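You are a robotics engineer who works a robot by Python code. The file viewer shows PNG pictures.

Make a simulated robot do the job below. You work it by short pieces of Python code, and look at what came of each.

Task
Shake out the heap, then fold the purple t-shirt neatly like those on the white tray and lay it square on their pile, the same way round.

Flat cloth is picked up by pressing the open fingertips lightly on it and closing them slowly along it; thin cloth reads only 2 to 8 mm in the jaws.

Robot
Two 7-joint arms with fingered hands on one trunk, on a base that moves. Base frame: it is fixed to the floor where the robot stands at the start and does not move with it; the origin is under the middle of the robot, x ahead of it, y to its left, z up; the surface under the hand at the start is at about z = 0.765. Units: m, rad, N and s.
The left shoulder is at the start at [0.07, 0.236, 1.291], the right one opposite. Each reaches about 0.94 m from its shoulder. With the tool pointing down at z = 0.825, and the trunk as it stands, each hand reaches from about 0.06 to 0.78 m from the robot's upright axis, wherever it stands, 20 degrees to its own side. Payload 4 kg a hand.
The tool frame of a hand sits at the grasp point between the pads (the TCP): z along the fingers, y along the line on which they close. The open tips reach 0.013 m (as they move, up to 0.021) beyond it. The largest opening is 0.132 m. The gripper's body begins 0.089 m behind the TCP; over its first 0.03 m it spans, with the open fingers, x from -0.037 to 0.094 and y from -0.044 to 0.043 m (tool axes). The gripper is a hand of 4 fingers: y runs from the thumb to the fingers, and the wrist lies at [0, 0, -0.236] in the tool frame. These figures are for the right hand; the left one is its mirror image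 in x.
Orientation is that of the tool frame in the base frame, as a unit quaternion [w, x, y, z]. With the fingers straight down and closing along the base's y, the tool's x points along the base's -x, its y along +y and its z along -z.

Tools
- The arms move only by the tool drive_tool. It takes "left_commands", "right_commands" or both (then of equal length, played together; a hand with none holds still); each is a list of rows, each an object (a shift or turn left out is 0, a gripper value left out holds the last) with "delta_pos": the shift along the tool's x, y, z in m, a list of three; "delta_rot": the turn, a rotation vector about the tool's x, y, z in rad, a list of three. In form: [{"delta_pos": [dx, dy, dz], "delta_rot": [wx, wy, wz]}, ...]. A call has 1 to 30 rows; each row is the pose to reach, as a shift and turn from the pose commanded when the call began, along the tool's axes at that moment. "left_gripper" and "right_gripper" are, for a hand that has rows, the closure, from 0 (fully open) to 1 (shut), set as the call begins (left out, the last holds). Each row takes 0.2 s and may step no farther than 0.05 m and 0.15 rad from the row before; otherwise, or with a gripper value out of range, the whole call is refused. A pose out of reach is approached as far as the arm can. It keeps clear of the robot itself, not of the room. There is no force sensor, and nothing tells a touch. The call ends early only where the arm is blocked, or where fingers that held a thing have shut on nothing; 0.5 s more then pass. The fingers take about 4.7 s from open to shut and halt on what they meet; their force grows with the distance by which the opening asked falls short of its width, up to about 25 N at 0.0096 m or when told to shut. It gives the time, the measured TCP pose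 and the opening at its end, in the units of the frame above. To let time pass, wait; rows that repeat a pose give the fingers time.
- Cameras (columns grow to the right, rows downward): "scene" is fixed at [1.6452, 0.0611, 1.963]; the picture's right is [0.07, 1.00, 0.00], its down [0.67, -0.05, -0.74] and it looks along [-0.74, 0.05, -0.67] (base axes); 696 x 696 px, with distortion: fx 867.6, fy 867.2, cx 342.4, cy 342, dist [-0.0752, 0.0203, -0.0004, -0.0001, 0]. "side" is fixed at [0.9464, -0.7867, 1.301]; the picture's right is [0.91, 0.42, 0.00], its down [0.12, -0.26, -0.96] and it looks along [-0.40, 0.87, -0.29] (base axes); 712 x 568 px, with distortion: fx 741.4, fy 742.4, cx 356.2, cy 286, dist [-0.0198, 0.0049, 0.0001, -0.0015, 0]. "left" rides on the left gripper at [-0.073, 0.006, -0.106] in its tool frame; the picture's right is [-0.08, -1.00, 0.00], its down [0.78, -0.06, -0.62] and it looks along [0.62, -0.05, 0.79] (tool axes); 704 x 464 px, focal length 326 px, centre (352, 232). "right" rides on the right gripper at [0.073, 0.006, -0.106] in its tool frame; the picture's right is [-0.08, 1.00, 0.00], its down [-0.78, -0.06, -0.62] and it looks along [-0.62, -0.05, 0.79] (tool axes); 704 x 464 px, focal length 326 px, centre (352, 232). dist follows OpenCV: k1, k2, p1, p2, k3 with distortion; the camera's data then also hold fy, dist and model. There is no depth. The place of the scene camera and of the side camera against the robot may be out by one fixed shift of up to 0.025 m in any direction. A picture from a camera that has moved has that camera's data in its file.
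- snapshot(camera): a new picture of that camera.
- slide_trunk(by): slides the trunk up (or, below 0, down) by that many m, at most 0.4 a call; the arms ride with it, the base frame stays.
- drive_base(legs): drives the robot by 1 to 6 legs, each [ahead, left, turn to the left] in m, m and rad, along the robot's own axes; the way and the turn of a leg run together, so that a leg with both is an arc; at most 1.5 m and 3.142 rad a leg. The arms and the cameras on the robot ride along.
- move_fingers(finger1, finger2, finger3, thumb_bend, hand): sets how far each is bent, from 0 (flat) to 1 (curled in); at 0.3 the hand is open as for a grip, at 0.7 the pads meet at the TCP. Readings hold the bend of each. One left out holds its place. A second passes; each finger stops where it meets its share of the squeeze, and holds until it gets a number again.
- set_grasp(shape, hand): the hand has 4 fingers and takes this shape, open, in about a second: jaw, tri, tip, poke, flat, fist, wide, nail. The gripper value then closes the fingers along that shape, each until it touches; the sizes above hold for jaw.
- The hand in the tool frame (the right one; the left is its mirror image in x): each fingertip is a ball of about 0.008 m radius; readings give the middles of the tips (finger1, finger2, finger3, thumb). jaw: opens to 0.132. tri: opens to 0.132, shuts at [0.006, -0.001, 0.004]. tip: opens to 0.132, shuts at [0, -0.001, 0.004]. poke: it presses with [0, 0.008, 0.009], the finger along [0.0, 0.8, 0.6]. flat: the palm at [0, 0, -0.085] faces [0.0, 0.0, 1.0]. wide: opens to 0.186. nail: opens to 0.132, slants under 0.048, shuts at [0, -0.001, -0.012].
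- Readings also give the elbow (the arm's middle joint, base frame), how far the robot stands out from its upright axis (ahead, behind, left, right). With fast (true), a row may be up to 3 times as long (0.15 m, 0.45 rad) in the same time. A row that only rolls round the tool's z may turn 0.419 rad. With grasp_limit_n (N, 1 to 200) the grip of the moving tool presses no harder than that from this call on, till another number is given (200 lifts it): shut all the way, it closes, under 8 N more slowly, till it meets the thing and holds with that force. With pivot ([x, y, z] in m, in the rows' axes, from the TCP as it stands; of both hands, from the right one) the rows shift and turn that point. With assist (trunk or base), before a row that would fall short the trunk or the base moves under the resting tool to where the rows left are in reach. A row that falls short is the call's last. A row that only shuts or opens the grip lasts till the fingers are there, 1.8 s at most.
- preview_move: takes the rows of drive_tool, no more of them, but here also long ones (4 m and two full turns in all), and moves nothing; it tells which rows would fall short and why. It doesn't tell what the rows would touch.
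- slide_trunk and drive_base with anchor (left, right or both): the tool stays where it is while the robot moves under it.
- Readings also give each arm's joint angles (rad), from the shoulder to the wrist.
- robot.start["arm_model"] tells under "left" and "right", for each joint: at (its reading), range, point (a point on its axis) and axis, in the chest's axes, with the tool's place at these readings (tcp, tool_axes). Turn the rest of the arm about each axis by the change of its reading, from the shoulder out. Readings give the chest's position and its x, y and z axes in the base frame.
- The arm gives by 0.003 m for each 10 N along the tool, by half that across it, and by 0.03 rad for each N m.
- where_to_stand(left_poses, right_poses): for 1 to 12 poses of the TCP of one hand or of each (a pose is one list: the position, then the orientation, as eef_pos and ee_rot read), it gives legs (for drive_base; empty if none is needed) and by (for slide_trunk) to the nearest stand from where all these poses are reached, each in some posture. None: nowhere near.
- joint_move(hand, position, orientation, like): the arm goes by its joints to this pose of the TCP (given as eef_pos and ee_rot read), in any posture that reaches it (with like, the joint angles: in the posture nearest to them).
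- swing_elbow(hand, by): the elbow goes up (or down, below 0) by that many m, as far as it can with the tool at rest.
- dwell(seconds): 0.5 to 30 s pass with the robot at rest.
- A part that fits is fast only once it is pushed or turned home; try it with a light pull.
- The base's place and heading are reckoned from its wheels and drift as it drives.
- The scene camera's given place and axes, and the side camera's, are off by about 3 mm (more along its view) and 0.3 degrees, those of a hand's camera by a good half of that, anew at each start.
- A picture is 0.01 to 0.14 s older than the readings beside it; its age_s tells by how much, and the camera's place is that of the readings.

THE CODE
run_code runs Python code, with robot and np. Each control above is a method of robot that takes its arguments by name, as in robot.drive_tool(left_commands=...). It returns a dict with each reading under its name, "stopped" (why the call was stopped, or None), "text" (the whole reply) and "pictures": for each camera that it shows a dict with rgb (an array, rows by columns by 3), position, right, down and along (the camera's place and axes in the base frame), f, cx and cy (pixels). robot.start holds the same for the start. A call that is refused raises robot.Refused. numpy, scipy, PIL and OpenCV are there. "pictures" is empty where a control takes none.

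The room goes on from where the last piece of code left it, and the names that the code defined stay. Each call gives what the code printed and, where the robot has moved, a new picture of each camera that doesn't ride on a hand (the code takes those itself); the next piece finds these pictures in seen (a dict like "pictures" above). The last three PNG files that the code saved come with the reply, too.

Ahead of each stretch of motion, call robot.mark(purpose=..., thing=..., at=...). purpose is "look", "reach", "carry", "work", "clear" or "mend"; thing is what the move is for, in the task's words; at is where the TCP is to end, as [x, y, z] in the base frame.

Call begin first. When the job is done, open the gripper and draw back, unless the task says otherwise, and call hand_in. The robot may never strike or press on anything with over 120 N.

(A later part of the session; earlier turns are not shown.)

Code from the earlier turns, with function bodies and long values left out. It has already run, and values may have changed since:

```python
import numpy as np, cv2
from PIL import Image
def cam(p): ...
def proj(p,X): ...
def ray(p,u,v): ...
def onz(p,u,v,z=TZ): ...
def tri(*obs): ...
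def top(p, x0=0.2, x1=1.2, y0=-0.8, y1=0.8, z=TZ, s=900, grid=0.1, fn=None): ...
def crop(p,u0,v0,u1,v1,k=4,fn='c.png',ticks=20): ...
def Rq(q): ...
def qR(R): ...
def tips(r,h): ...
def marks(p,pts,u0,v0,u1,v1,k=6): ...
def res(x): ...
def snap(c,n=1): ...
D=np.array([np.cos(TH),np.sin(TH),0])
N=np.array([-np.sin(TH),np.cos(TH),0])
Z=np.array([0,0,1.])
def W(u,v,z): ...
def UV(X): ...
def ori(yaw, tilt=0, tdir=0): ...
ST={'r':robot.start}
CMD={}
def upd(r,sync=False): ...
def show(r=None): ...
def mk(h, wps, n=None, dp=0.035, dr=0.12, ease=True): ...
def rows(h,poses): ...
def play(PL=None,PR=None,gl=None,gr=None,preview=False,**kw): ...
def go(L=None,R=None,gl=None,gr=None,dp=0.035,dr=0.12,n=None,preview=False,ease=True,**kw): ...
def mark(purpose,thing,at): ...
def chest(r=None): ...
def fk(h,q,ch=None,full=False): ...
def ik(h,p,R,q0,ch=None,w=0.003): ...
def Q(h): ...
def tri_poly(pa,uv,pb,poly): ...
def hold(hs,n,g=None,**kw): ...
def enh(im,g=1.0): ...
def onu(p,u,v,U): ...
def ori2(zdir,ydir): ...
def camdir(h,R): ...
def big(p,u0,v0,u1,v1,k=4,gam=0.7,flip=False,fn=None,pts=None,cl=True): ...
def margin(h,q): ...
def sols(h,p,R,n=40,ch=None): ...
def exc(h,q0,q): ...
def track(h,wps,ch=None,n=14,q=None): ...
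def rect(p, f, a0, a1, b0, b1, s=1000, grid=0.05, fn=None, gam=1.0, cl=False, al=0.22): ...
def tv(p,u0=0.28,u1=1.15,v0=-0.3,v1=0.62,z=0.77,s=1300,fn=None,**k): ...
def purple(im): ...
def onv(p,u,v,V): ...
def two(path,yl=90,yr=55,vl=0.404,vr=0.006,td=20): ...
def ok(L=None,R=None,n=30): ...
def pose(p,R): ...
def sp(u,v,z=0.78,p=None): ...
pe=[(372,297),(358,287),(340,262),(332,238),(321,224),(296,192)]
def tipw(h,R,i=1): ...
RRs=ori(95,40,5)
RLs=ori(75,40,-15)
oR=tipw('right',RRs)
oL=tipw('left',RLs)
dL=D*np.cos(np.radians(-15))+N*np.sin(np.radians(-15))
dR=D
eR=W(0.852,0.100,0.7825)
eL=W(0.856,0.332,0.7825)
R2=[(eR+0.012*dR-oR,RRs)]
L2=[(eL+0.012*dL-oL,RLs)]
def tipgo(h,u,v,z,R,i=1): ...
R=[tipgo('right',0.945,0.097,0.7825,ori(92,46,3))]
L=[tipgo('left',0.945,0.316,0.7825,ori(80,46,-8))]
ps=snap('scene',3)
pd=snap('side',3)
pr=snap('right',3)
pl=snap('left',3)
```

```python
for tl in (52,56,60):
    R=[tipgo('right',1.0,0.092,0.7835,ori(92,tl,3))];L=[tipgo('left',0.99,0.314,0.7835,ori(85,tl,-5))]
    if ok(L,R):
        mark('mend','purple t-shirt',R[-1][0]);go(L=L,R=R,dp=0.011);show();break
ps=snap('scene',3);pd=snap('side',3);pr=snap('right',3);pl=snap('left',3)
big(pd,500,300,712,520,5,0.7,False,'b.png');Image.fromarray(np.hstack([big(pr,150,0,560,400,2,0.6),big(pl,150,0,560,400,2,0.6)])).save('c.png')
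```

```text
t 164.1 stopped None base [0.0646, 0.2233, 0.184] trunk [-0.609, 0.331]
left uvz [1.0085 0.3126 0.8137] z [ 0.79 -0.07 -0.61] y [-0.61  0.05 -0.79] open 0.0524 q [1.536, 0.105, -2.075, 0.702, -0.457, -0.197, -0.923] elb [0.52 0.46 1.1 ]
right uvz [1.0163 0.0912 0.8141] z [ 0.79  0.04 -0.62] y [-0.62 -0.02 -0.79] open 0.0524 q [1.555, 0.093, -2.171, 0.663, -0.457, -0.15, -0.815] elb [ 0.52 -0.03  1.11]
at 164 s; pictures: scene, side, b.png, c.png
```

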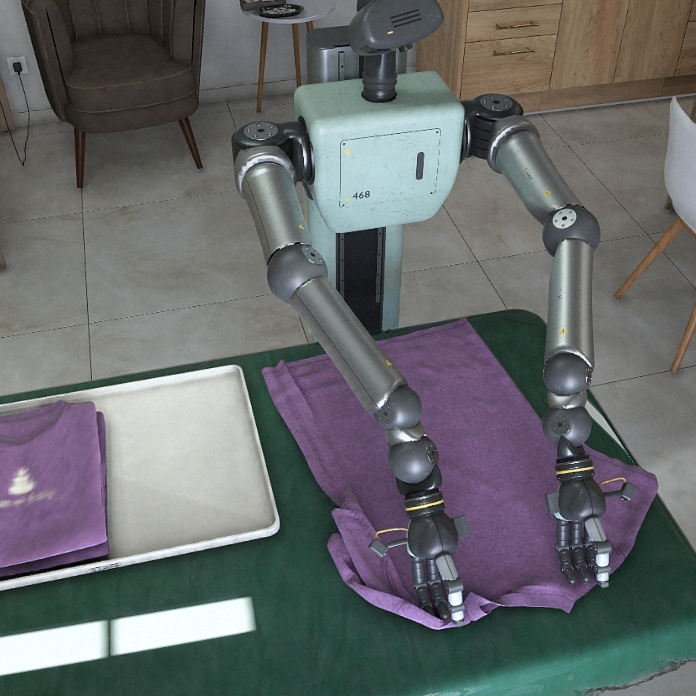

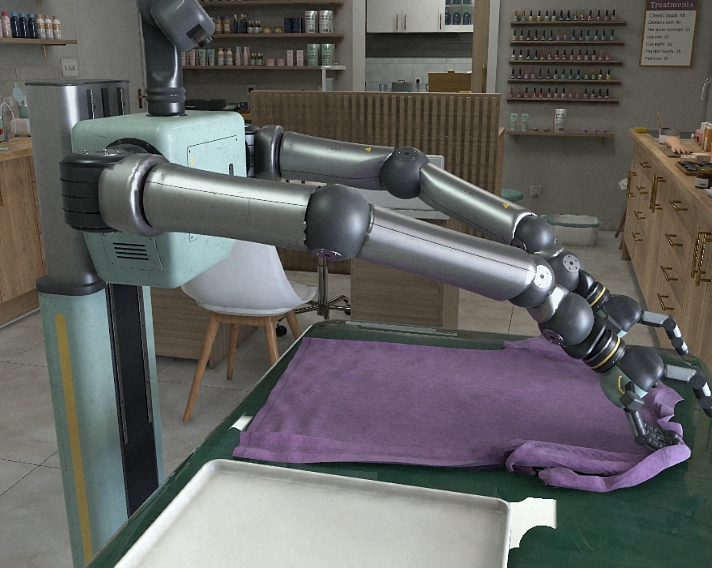

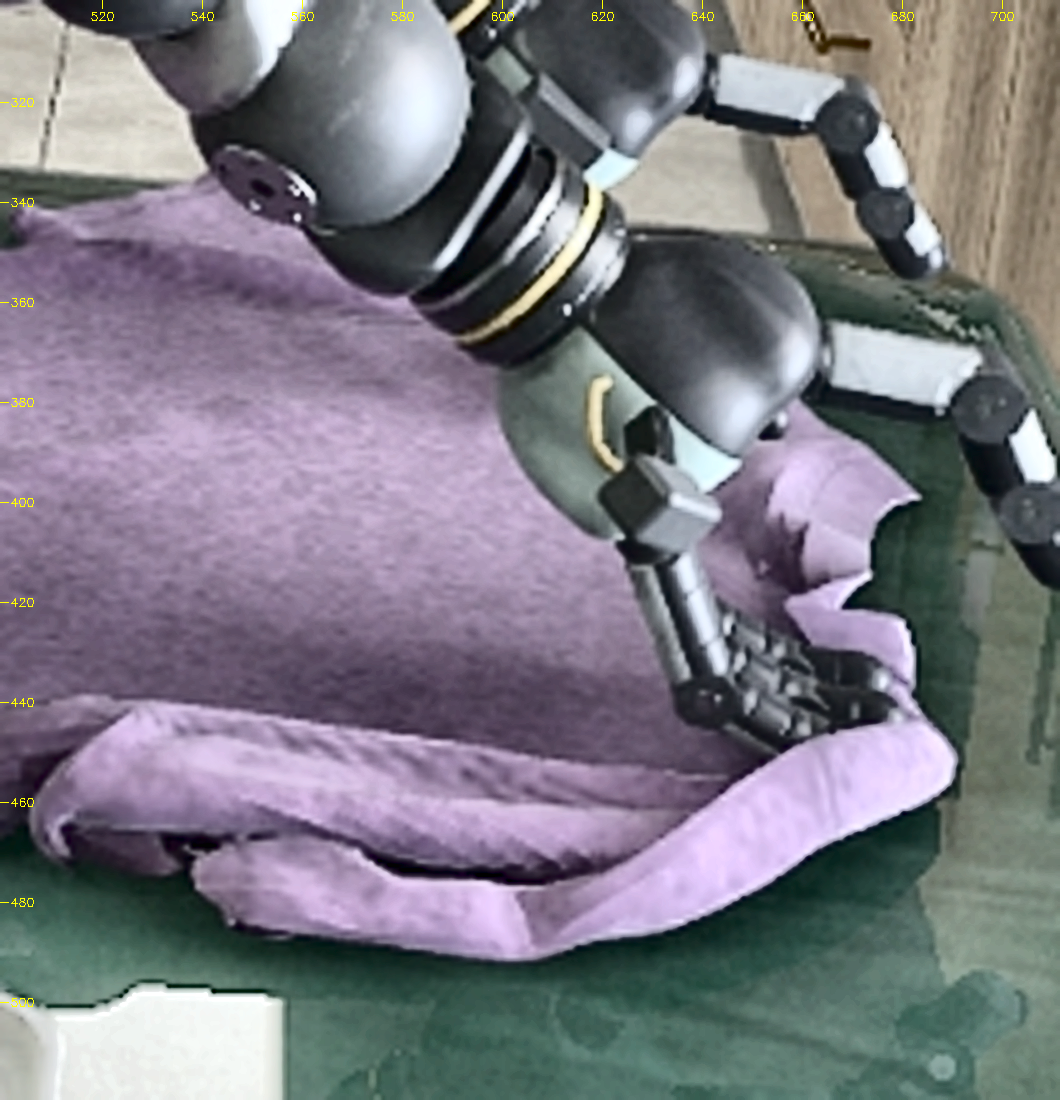

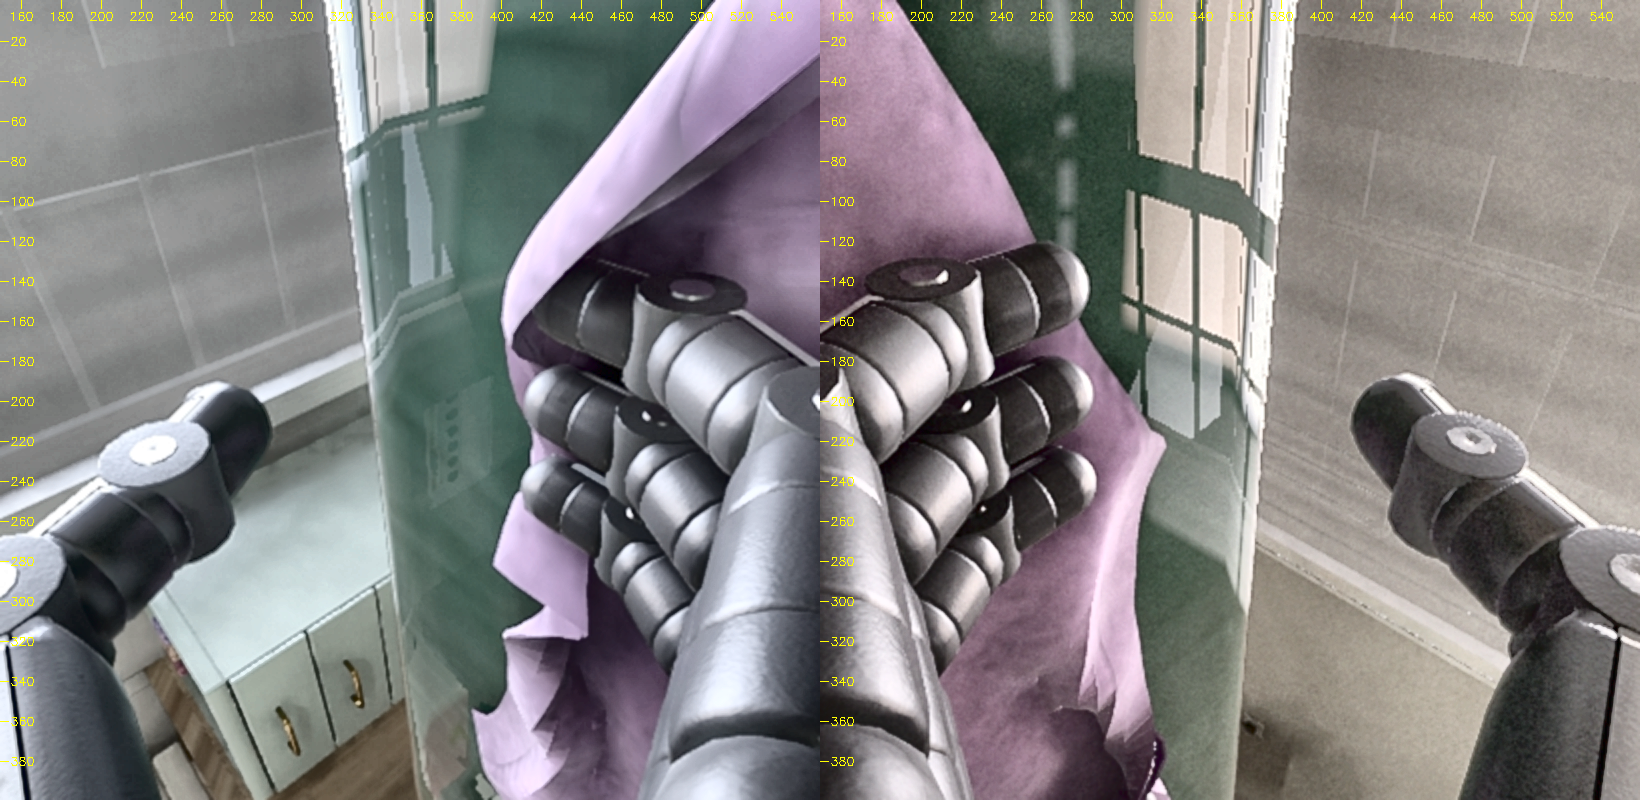

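```python
for tl in (55,59,63):
    R=[tipgo('right',1.014,0.055,0.7835,ori(88,tl,-3)),tipgo('right',1.005,-0.01,0.7845,ori(80,tl,-10)),tipgo('right',0.985,-0.06,0.80,ori(75,tl-3,-14))]
    L=[tipgo('left',0.985,0.314,0.779,ori(85,52,-5))]
    if ok(L,R):
        mark('mend','purple t-shirt',R[-1][0]);go(L=L,R=R,dp=0.012);show();break
ps=snap('scene',2);Image.fromarray(ps['rgb']).save('b.png')
L=[(W(0.985,0.32,0.87),ori(85,48,-5)),(W(0.78,0.52,0.96),ori(90,10,0))];R=[(W(0.96,-0.09,0.88),ori(75,45,-14)),(W(0.82,-0.17,0.93),ori(90,15,0))]
if ok(L,R):
    mark('clear','purple t-shirt',R[-1][0]);go(L=L,R=R,dp=0.028);show()
ps=snap('scene',6);pd=snap('side',6);pr=snap('right',6);pl=snap('left',3)
tv(ps,fn='a.png',gam=0.8);big(pr,180,100,560,430,3,0.7,False,'b.png');big(pd,440,340,712,520,5,0.7,False,'c.png');
```

```text
t 168.5 stopped None base [0.0646, 0.2233, 0.184] trunk [-0.609, 0.331]
left uvz [1.0032 0.3124 0.8096] z [ 0.79 -0.07 -0.62] y [-0.61  0.05 -0.79] open 0.0524 q [1.538, 0.124, -2.075, 0.744, -0.454, -0.222, -0.918] elb [0.52 0.46 1.1 ]
right uvz [ 1.0001 -0.0656  0.831 ] z [ 0.77 -0.19 -0.62] y [-0.59  0.16 -0.79] open 0.0524 q [1.618, 0.335, -2.119, 0.859, -0.583, -0.328, -0.707] elb [ 0.51 -0.11  1.13]
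t 172.3 stopped None base [0.0646, 0.2234, 0.184] trunk [-0.609, 0.331]
left uvz [0.7807 0.5202 0.961 ] z [ 0.18  0.   -0.98] y [-0.98 -0.   -0.18] open 0.0524 q [2.086, 0.562, -2.108, 1.215, -1.337, 0.384, -0.955] elb [0.45 0.61 1.27]
right uvz [ 0.8202 -0.17    0.9309] z [ 0.26  0.   -0.97] y [-0.97 -0.   -0.26] open 0.0524 q [1.997, 0.644, -2.108, 1.07, -1.237, 0.323, -1.121] elb [ 0.45 -0.21  1.24]
at 172 s; pictures: scene, side, a.png, b.png, c.png
```

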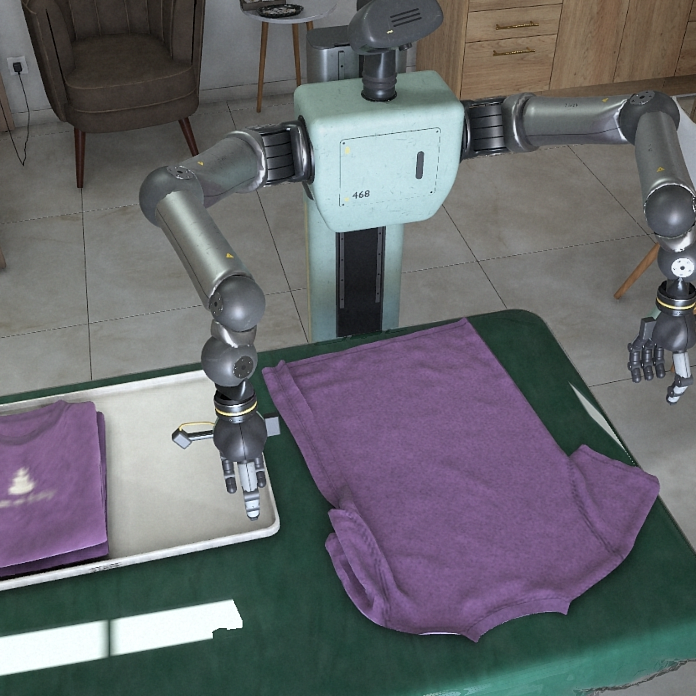

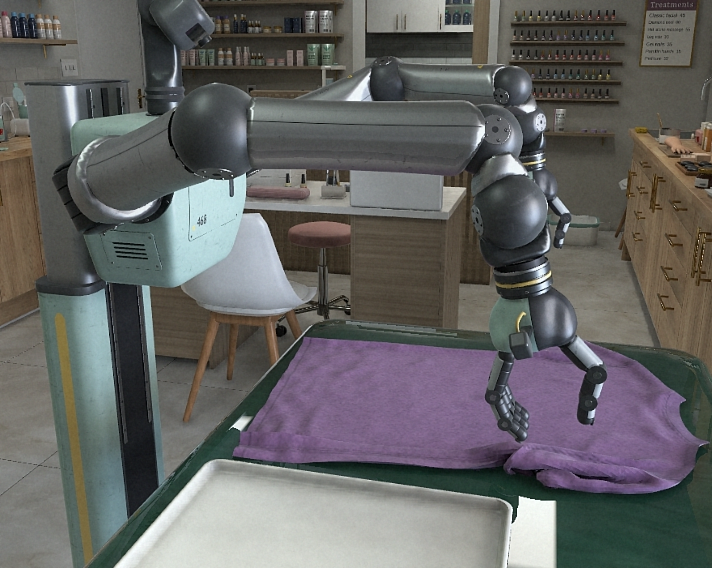

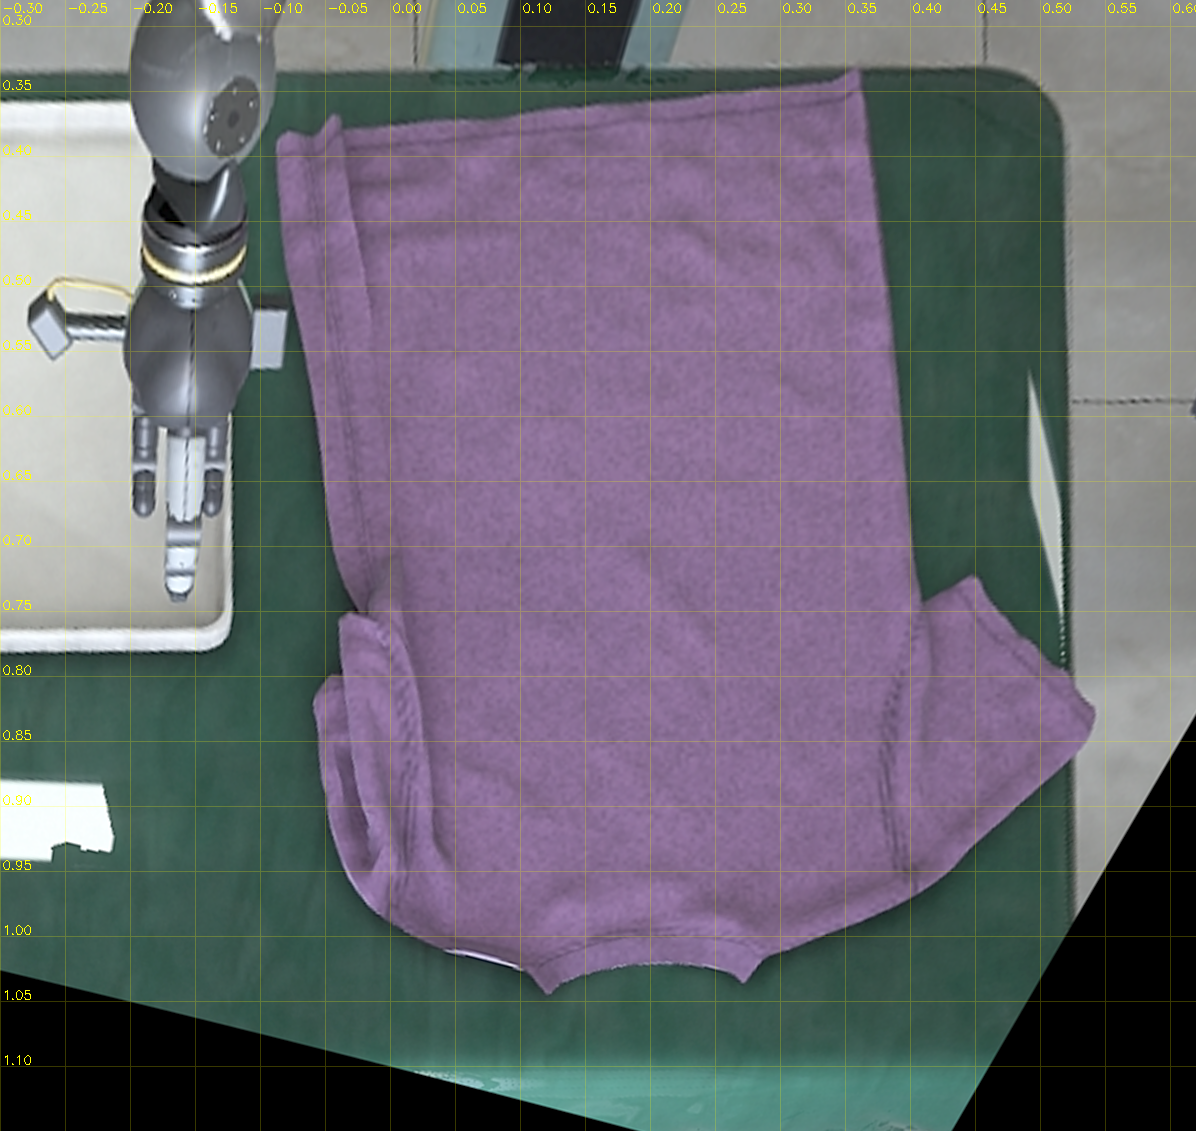

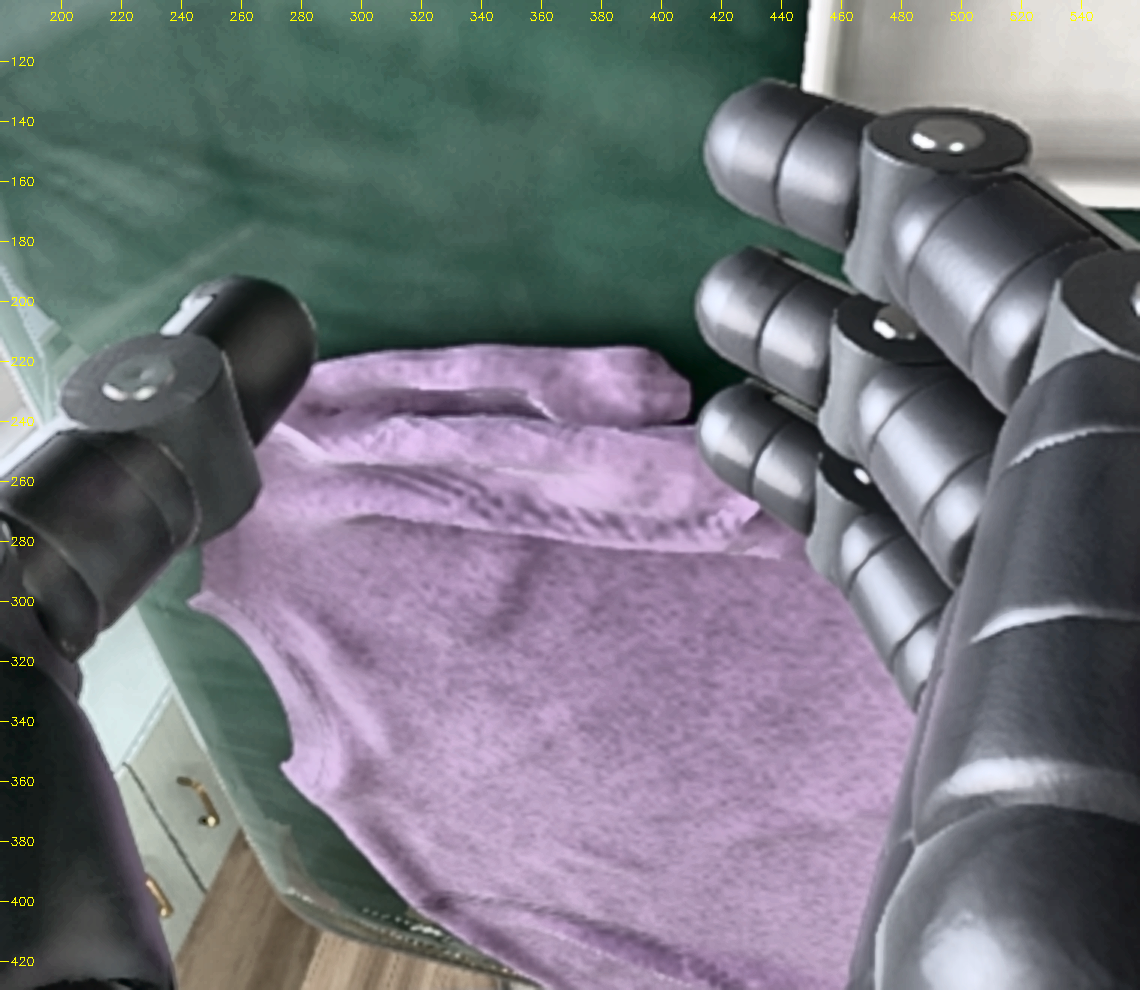

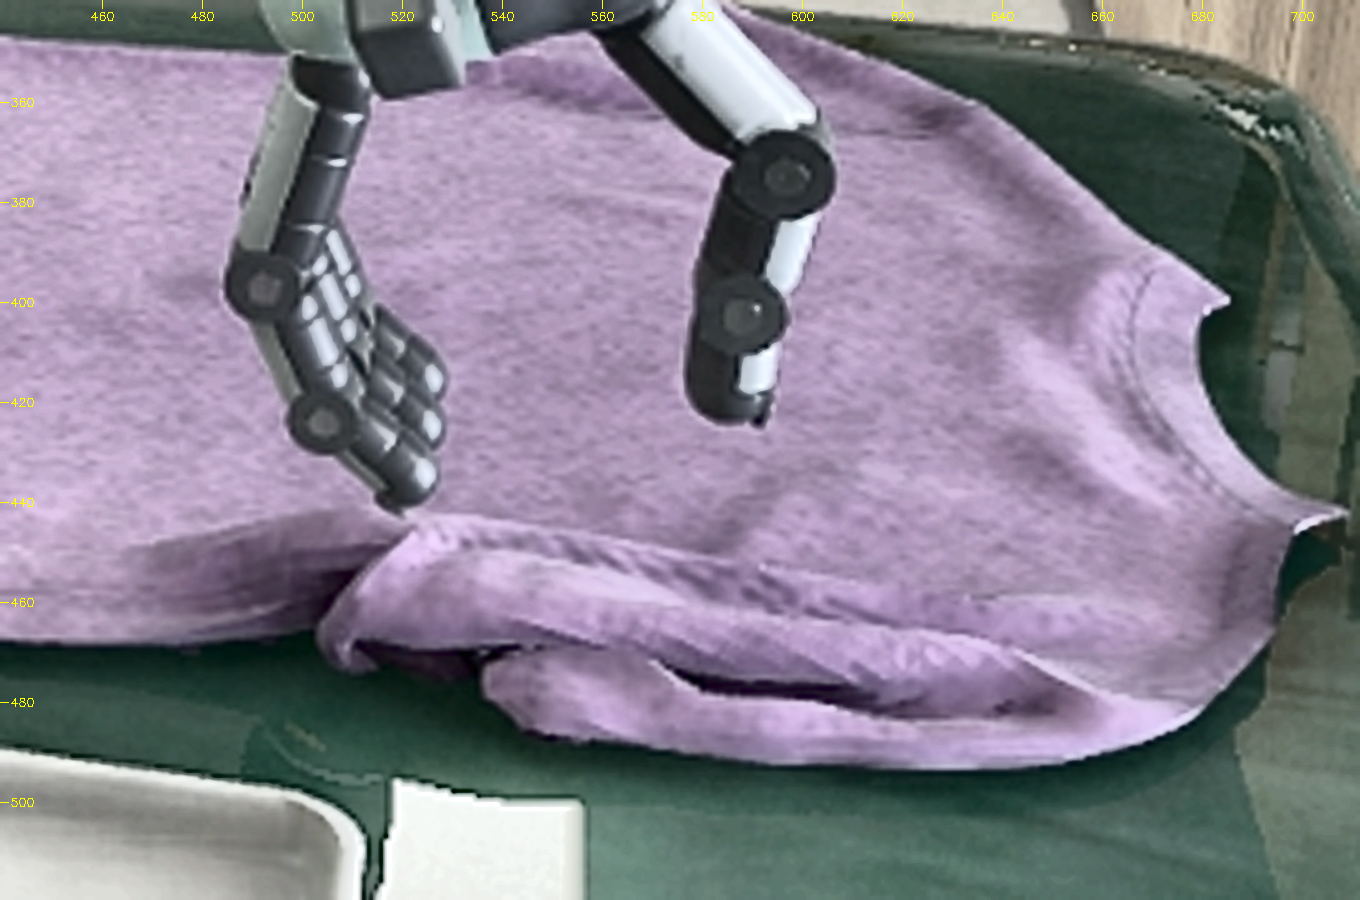

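```python
SF={}
def setSF(u,v,ang):
    a=np.radians(ang);SF['O']=W(u,v,0);SF['A']=D*np.cos(a)+N*np.sin(a);SF['B']=-D*np.sin(a)+N*np.cos(a);SF['ang']=ang
def S(a,b,z): return SF['O']+SF['A']*a+SF['B']*b+Z*z
def AB(X): d=np.asarray(X)-SF['O'];return np.array([d@SF['A'],d@SF['B'],d[2]]).round(4)
def sv(p,a0=-0.06,a1=0.74,b0=-0.42,b1=0.42,z=0.772,s=1500,fn=None,**k): return rect(p,lambda a,b:SF['O']+SF['A']*a+SF['B']*b+Z*z,a0,a1,b0,b1,s,fn=fn,**k)
setSF(0.364,0.111,7.0)
sv(ps,fn='a.png',gam=0.8,cl=True)
big(pd,220,405,400,475,8,0.7,False,'b.png');big(ps,255,345,345,450,9,0.7,False,'c.png')
print(AB(W(*tri_poly(ps,sp(0.369,-0.042,0.77),pd,[(240,431),(260,432)])[0])))
print(AB(W(*tri_poly(ps,sp(0.80,-0.045,0.77),pr,[(395,215),(409,227),(409,240)])[0])))
for uv in [(370,228),(385,228),(340,222)]: print(uv,AB(W(*tri_poly(pr,uv,pd,[(537,476),(560,478),(600,486),(640,487)])[0])))
```

```text
[ 0.0058 -0.1579  0.7896]
[ 0.4246 -0.2118  0.7864]
(370, 228) [ 0.4656 -0.212   0.7795]
(385, 228) [ 0.447  -0.2173  0.7858]
(340, 222) [ 0.4931 -0.2223  0.7823]
at 172 s; pictures: a.png, b.png, c.png
```

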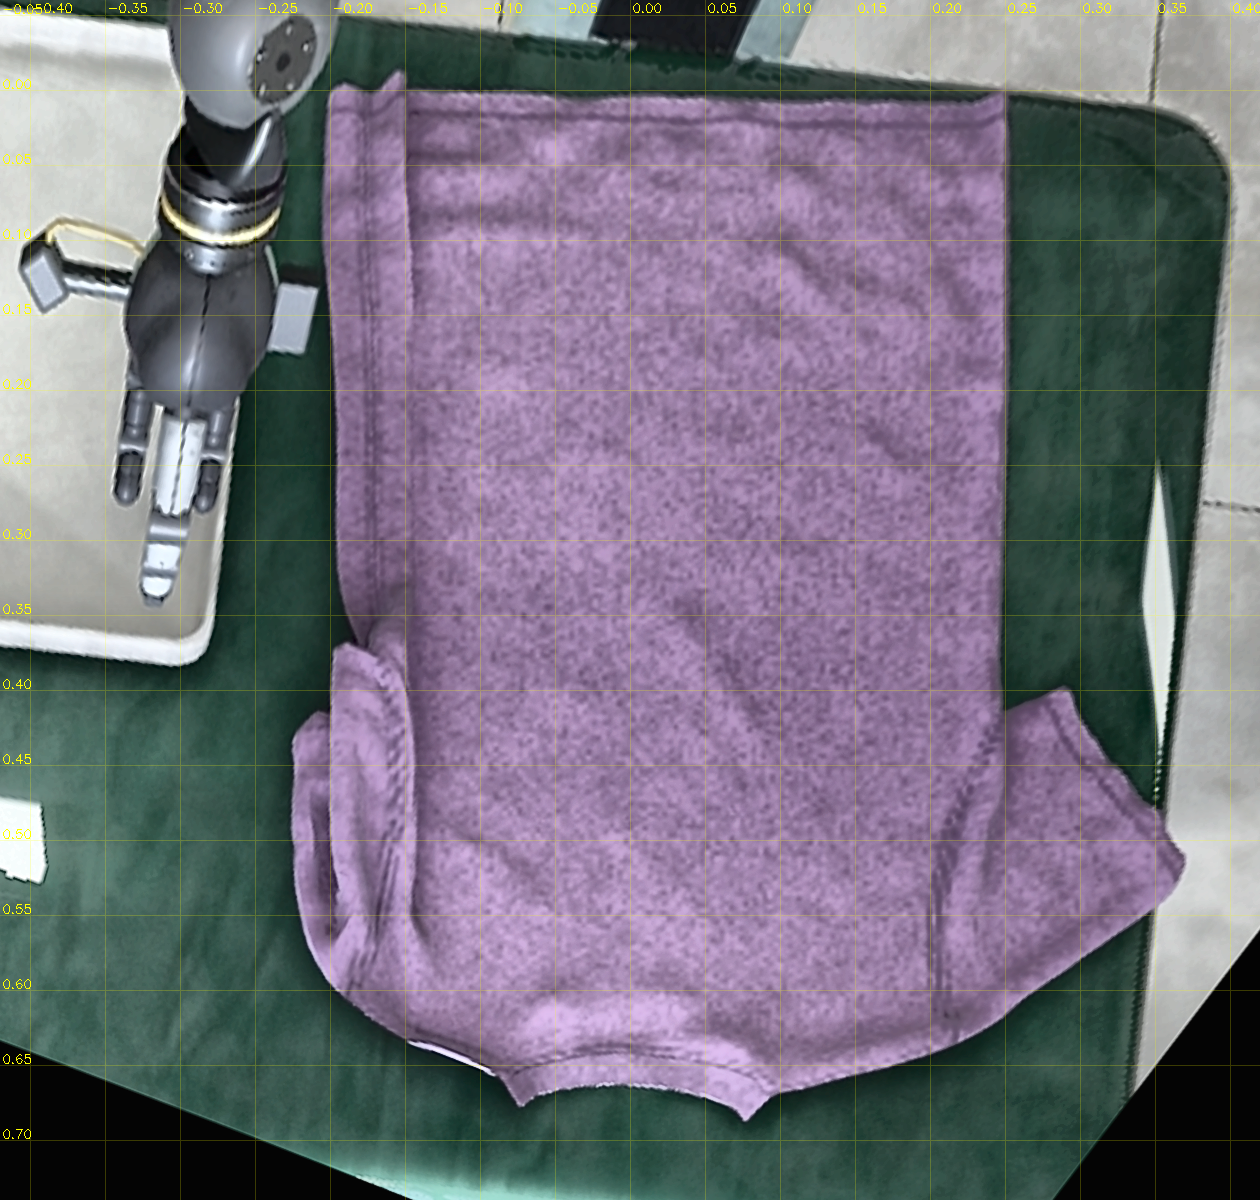

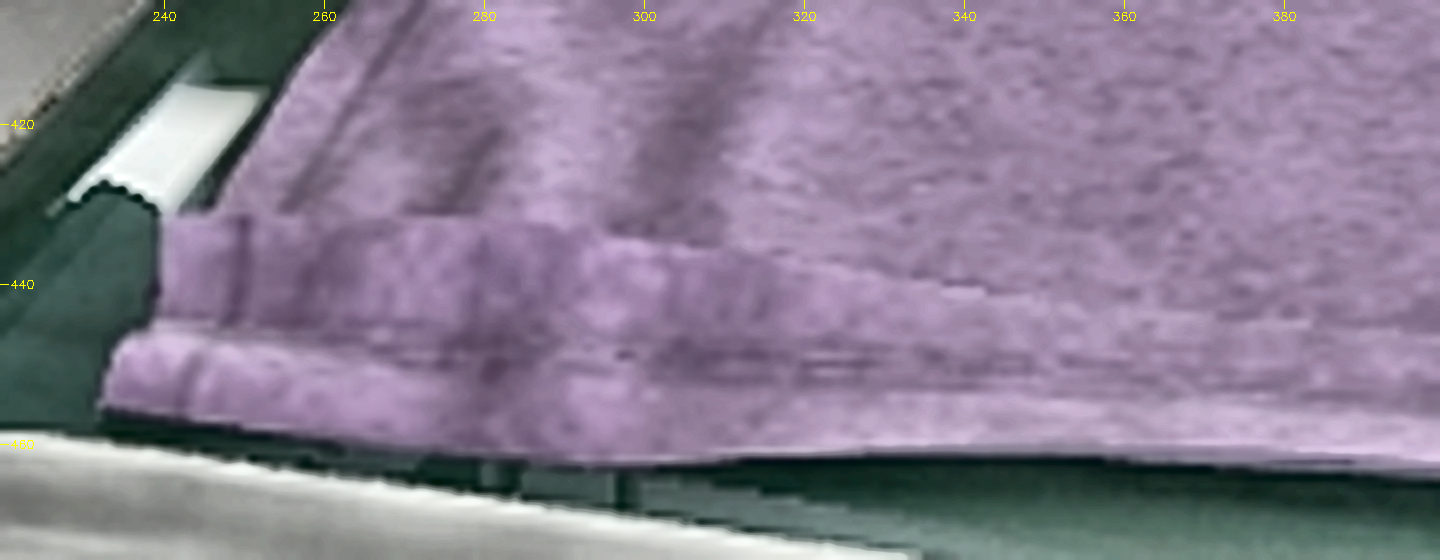

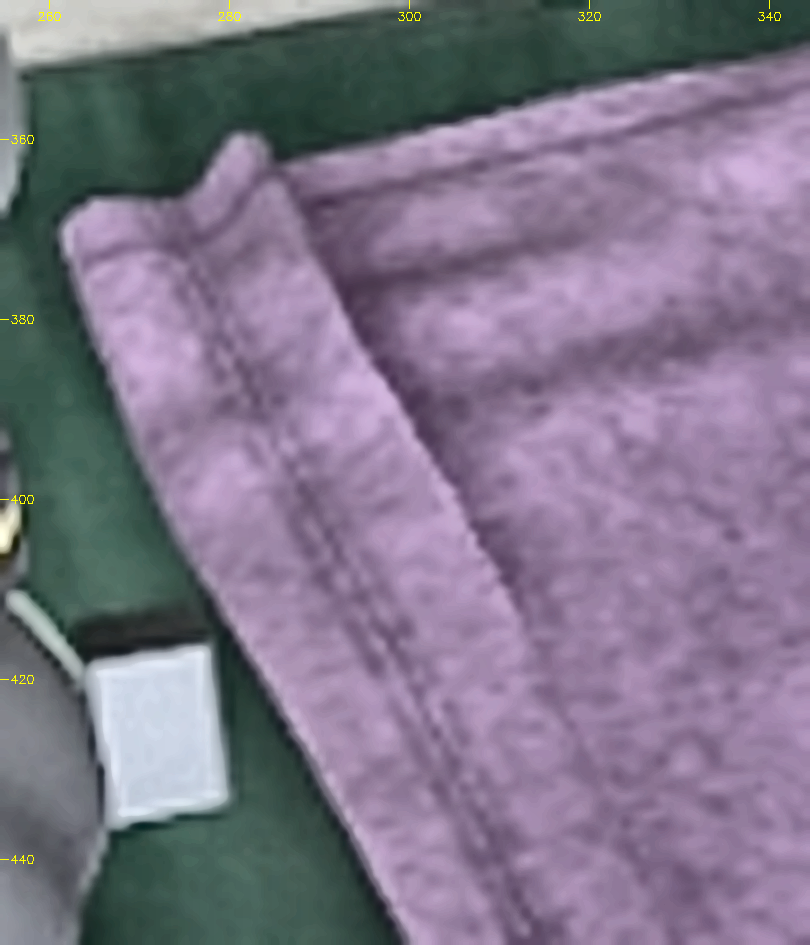

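```python
def so(yaw,tilt=0,tdir=0): return ori(yaw+SF['ang'],tilt,tdir+SF['ang'])
gR=S(0.445,-0.230,0.783);gL=S(0.035,-0.163,0.786)
for tl in (6,10,14):
    R0=[(gR+0.07*Z,so(180,tl,0)),(gR,so(180,tl,0))];L0=[(S(0.2,0.1,0.93),so(35,0)),(gL+0.08*Z,so(0,0)),(gL,so(0,0))]
    R1=[(S(0.485,-0.29,0.88),so(180,tl+4,0)),(S(0.50,-0.14,0.955),so(180,22,15)),(S(0.505,-0.01,0.89),so(180,28,25)),(S(0.505,0.05,0.80),so(180,28,25))]
    L1=[(S(0.035,-0.163,0.81),so(0,0)),(S(0.035,-0.12,0.835),so(0,0)),(S(0.035,-0.07,0.82),so(0,0)),(S(0.035,-0.04,0.79),so(0,0))]
    print(tl,ok(L0,R0),ok(L0+L1,R0+R1))
```

```text
left hand would fall short: row 23, 24, 25, 26, 27, 28, 29, 30 (row 23: the arm would meet the robot's body; short by 0.025 m and 0.052 rad; no clear posture reaches the 
left hand would fall short: row 18, 19, 20, 21, 22, 23, 24, 25, 26, 27 (row 18: the arm would meet the other arm; short by 0.007 m and 0.017 rad; another posture of the a
6 False False
left hand would fall short: row 23, 24, 25, 26, 27, 28, 29, 30 (row 23: the arm would meet the robot's body; short by 0.025 m and 0.052 rad; no clear posture reaches the 
left hand would fall short: row 19, 20, 21, 22, 23, 24, 25, 26, 27 (row 19: the arm would meet the robot's body; short by 0.022 m and 0.035 rad; another posture of the ar | right hand would fall short: row 27 (row 27: the arm would meet the other arm; short by 0.012 m and 0.0 rad; another posture of the arm reaches the last pose; with assist
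10 False False
left hand would fall short: row 23, 24, 25, 26, 27, 28, 29, 30 (row 23: the arm would meet the robot's body; short by 0.025 m and 0.052 rad; no clear posture reaches the 
left hand would fall short: row 19, 20, 21, 22, 23, 24, 25, 26, 27 (row 19: the arm would meet the robot's body; short by 0.022 m and 0.035 rad; another posture of the ar | right hand would fall short: row 27 (row 27: the arm would meet the other arm; short by 0.012 m and 0.0 rad; another posture of the arm reaches the last pose; with assist
14 False False
at 172 s; pictures: scene, side
```

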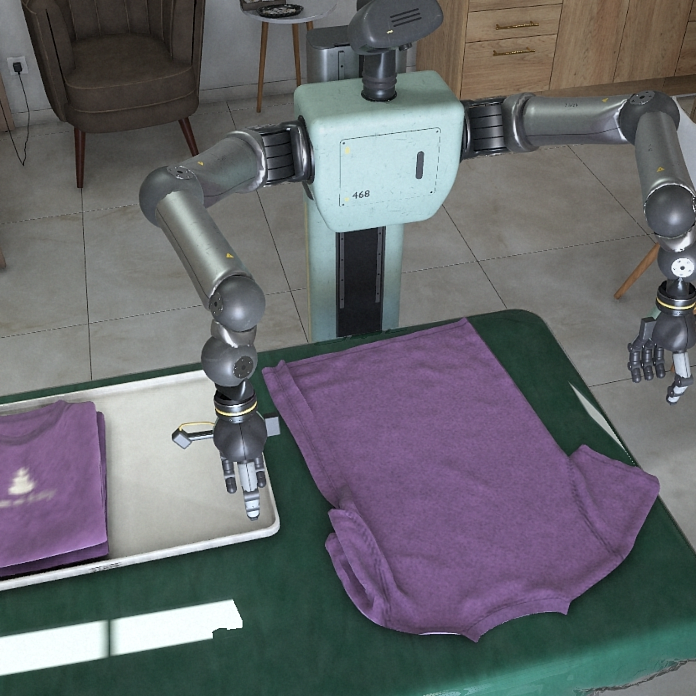

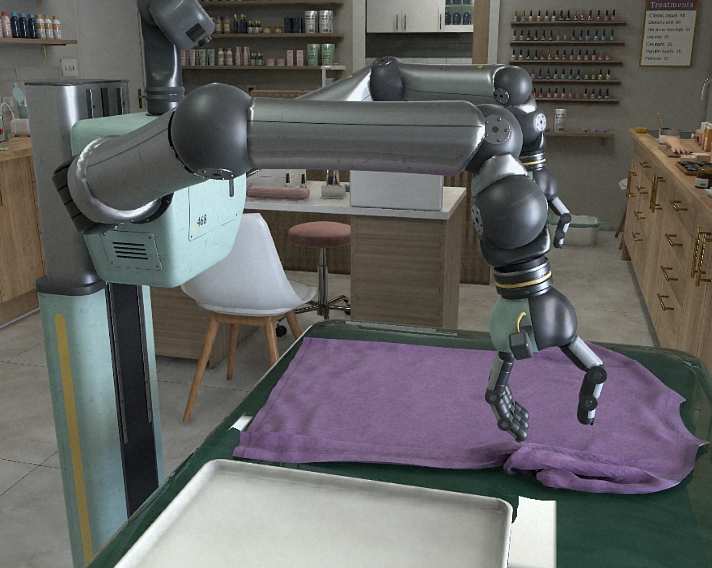

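```python
for tl in (6,10,14):
    R0=[(gR+0.06*Z,so(180,tl,0)),(gR,so(180,tl,0))]
    R1=[(S(0.485,-0.29,0.88),so(180,tl+4,0)),(S(0.50,-0.14,0.955),so(180,22,15)),(S(0.505,-0.01,0.89),so(180,28,25)),(S(0.505,0.05,0.80),so(180,28,25))]
    if ok(None,R0) and ok(None,R0+R1):
        print(tl);mark('reach','purple t-shirt',gR);go(R=R0,gr=0.72,dp=0.02,dr=0.13);show();break
print([AB(t) for t in tips(ST['r'],'right')])
ps=snap('scene',3);pd=snap('side',3);pr=snap('right',3)
big(pd,480,380,660,520,7,0.7,False,'b.png');big(pr,150,0,560,400,3,0.6,fn='c.png');
```

```text
6
t 176.8 stopped None base [0.0646, 0.2233, 0.184] trunk [-0.609, 0.331]
left uvz [0.7798 0.5206 0.9605] z [ 0.18  0.   -0.98] y [-0.98 -0.   -0.18] open 0.0524 q [2.084, 0.564, -2.107, 1.218, -1.335, 0.382, -0.953] elb [0.45 0.61 1.27]
right uvz [ 0.8338 -0.0623  0.7851] z [ 0.1   0.02 -0.99] y [ 0.12 -0.99 -0.  ] open 0.0364 q [1.756, 0.293, -2.346, 0.833, -1.002, 0.55, -2.583] elb [ 0.51 -0.1   1.17]
[array([ 0.4688, -0.2556,  0.7824]), array([ 0.4462, -0.2552,  0.78  ]), array([ 0.4228, -0.2549,  0.7776]), array([ 0.446 , -0.2015,  0.7814])]
at 177 s; pictures: scene, side, b.png, c.png
```

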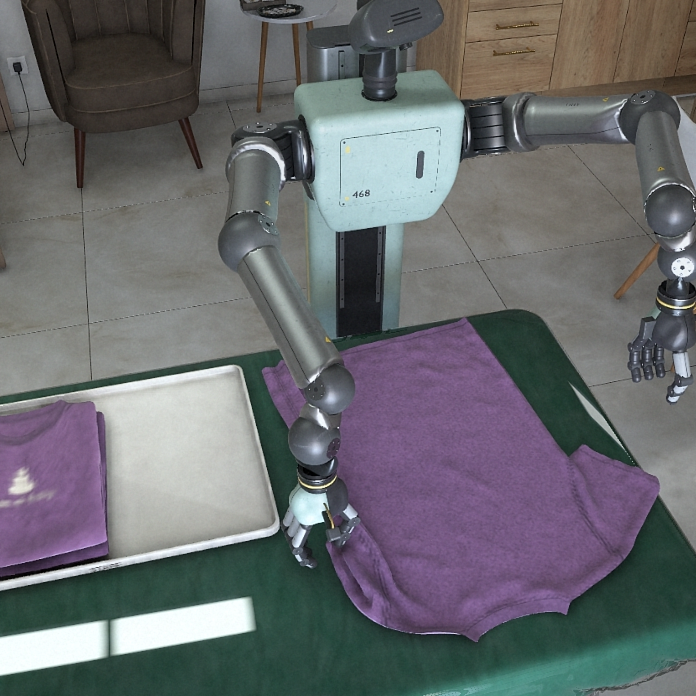

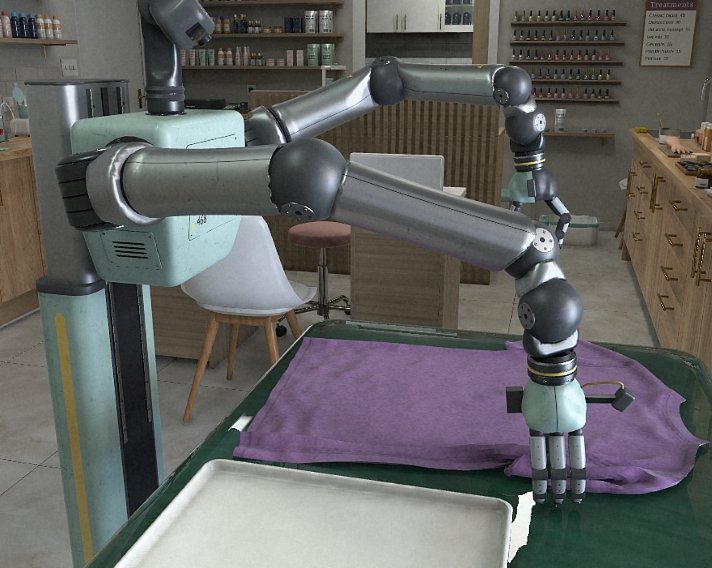

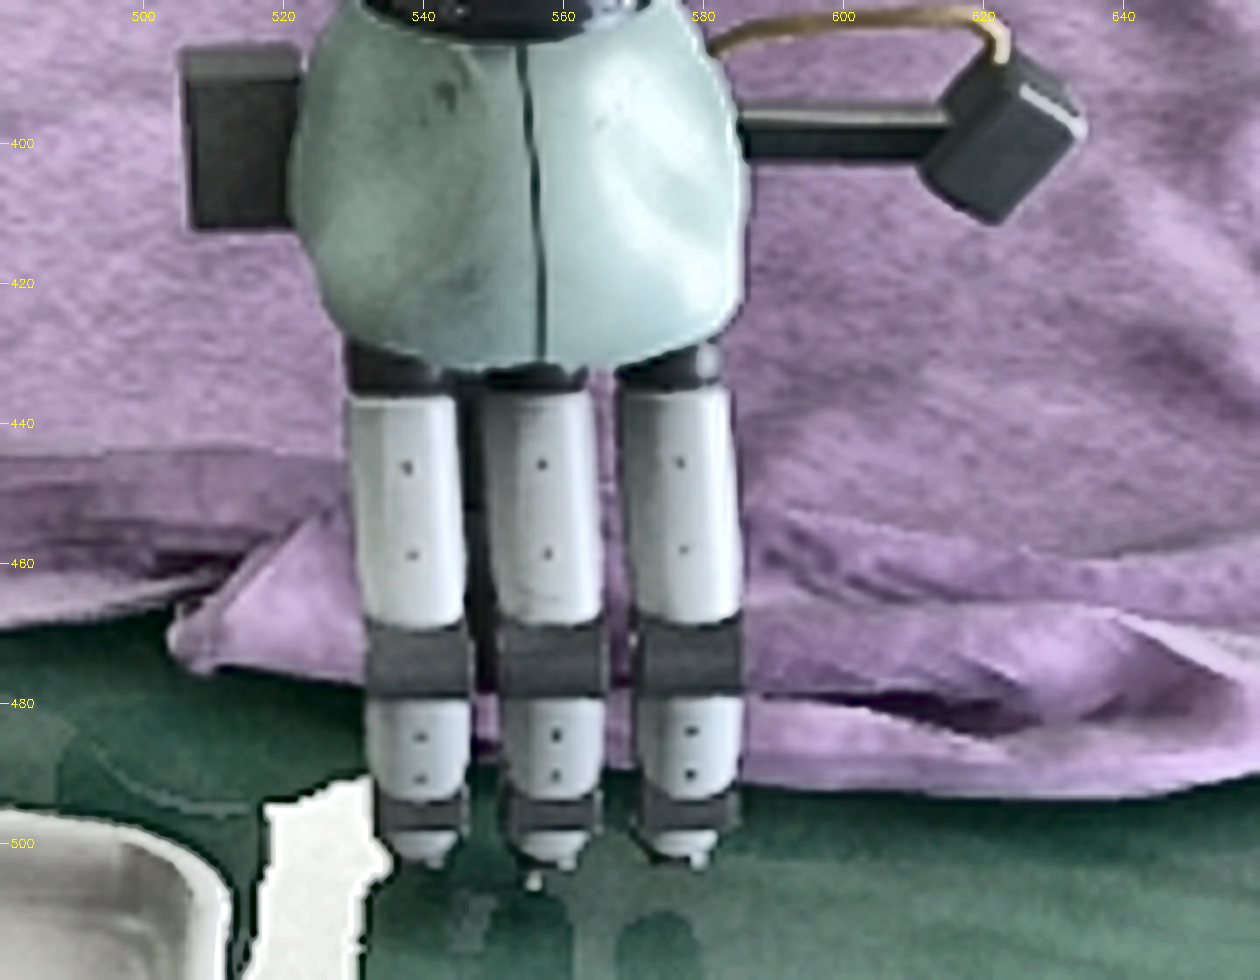

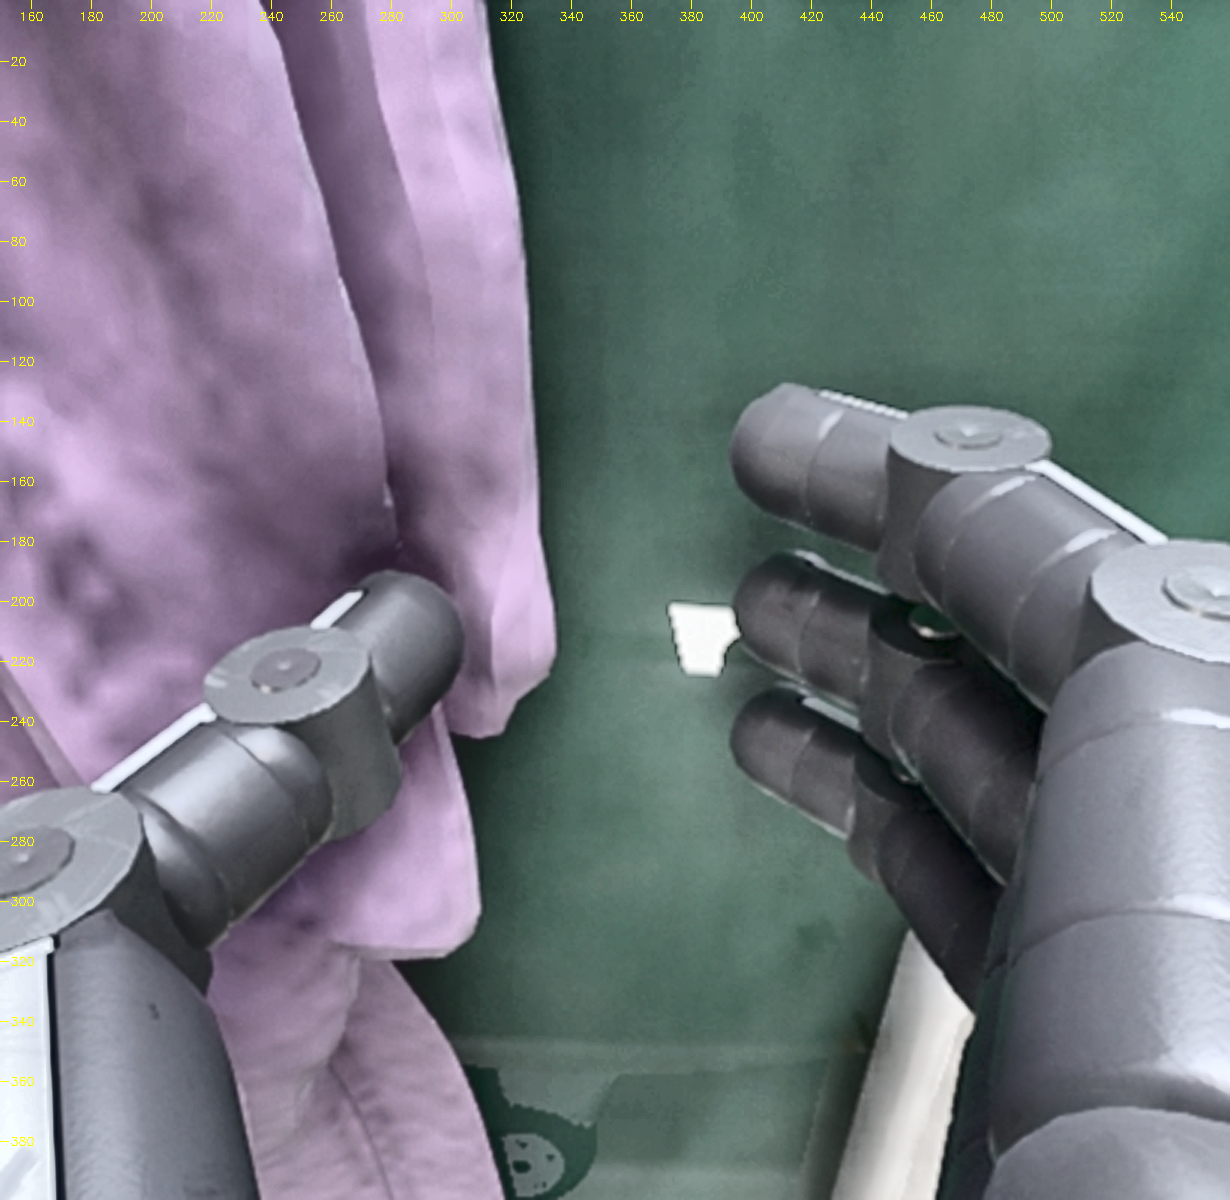

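```python
mark('work','purple t-shirt',S(0.505,0.05,0.80))
Rg=CMD['right'][1]
go(R=[(S(0.451,-0.230,0.7805),Rg)],gr=1.0,n=3,ease=False)
hold(['right'],1,1.0);print(ST['r']['right_fingertips'])
go(R=[(S(0.465,-0.25,0.82),so(180,8,0)),(S(0.49,-0.285,0.875),so(180,10,0))],dp=0.018);show()
ps=snap('scene',2);pd=snap('side',2);pr=snap('right',2)
big(pd,420,330,712,520,5,0.7,False,'b.png');big(pr,150,0,560,400,2,0.6,fn='c.png');
```

```text
[[0.0228, 0.003, 0.0055], [0.0009, 0.0058, 0.0074], [-0.0231, 0.0075, 0.0048], [-0.0005, -0.0126, 0.0051]]
t 181.5 stopped None base [0.0646, 0.2234, 0.184] trunk [-0.609, 0.331]
left uvz [0.7801 0.5203 0.9604] z [ 0.18  0.   -0.98] y [-0.98 -0.   -0.18] open 0.0524 q [2.087, 0.564, -2.107, 1.218, -1.337, 0.384, -0.953] elb [0.45 0.61 1.27]
right uvz [ 0.8812 -0.1068  0.8703] z [ 0.17  0.03 -0.99] y [ 0.12 -0.99 -0.  ] open 0.0 q [1.744, 0.157, -2.524, 0.372, -1.079, 0.883, -2.806] elb [ 0.52 -0.06  1.16]
at 182 s; pictures: scene, side, b.png, c.png
```

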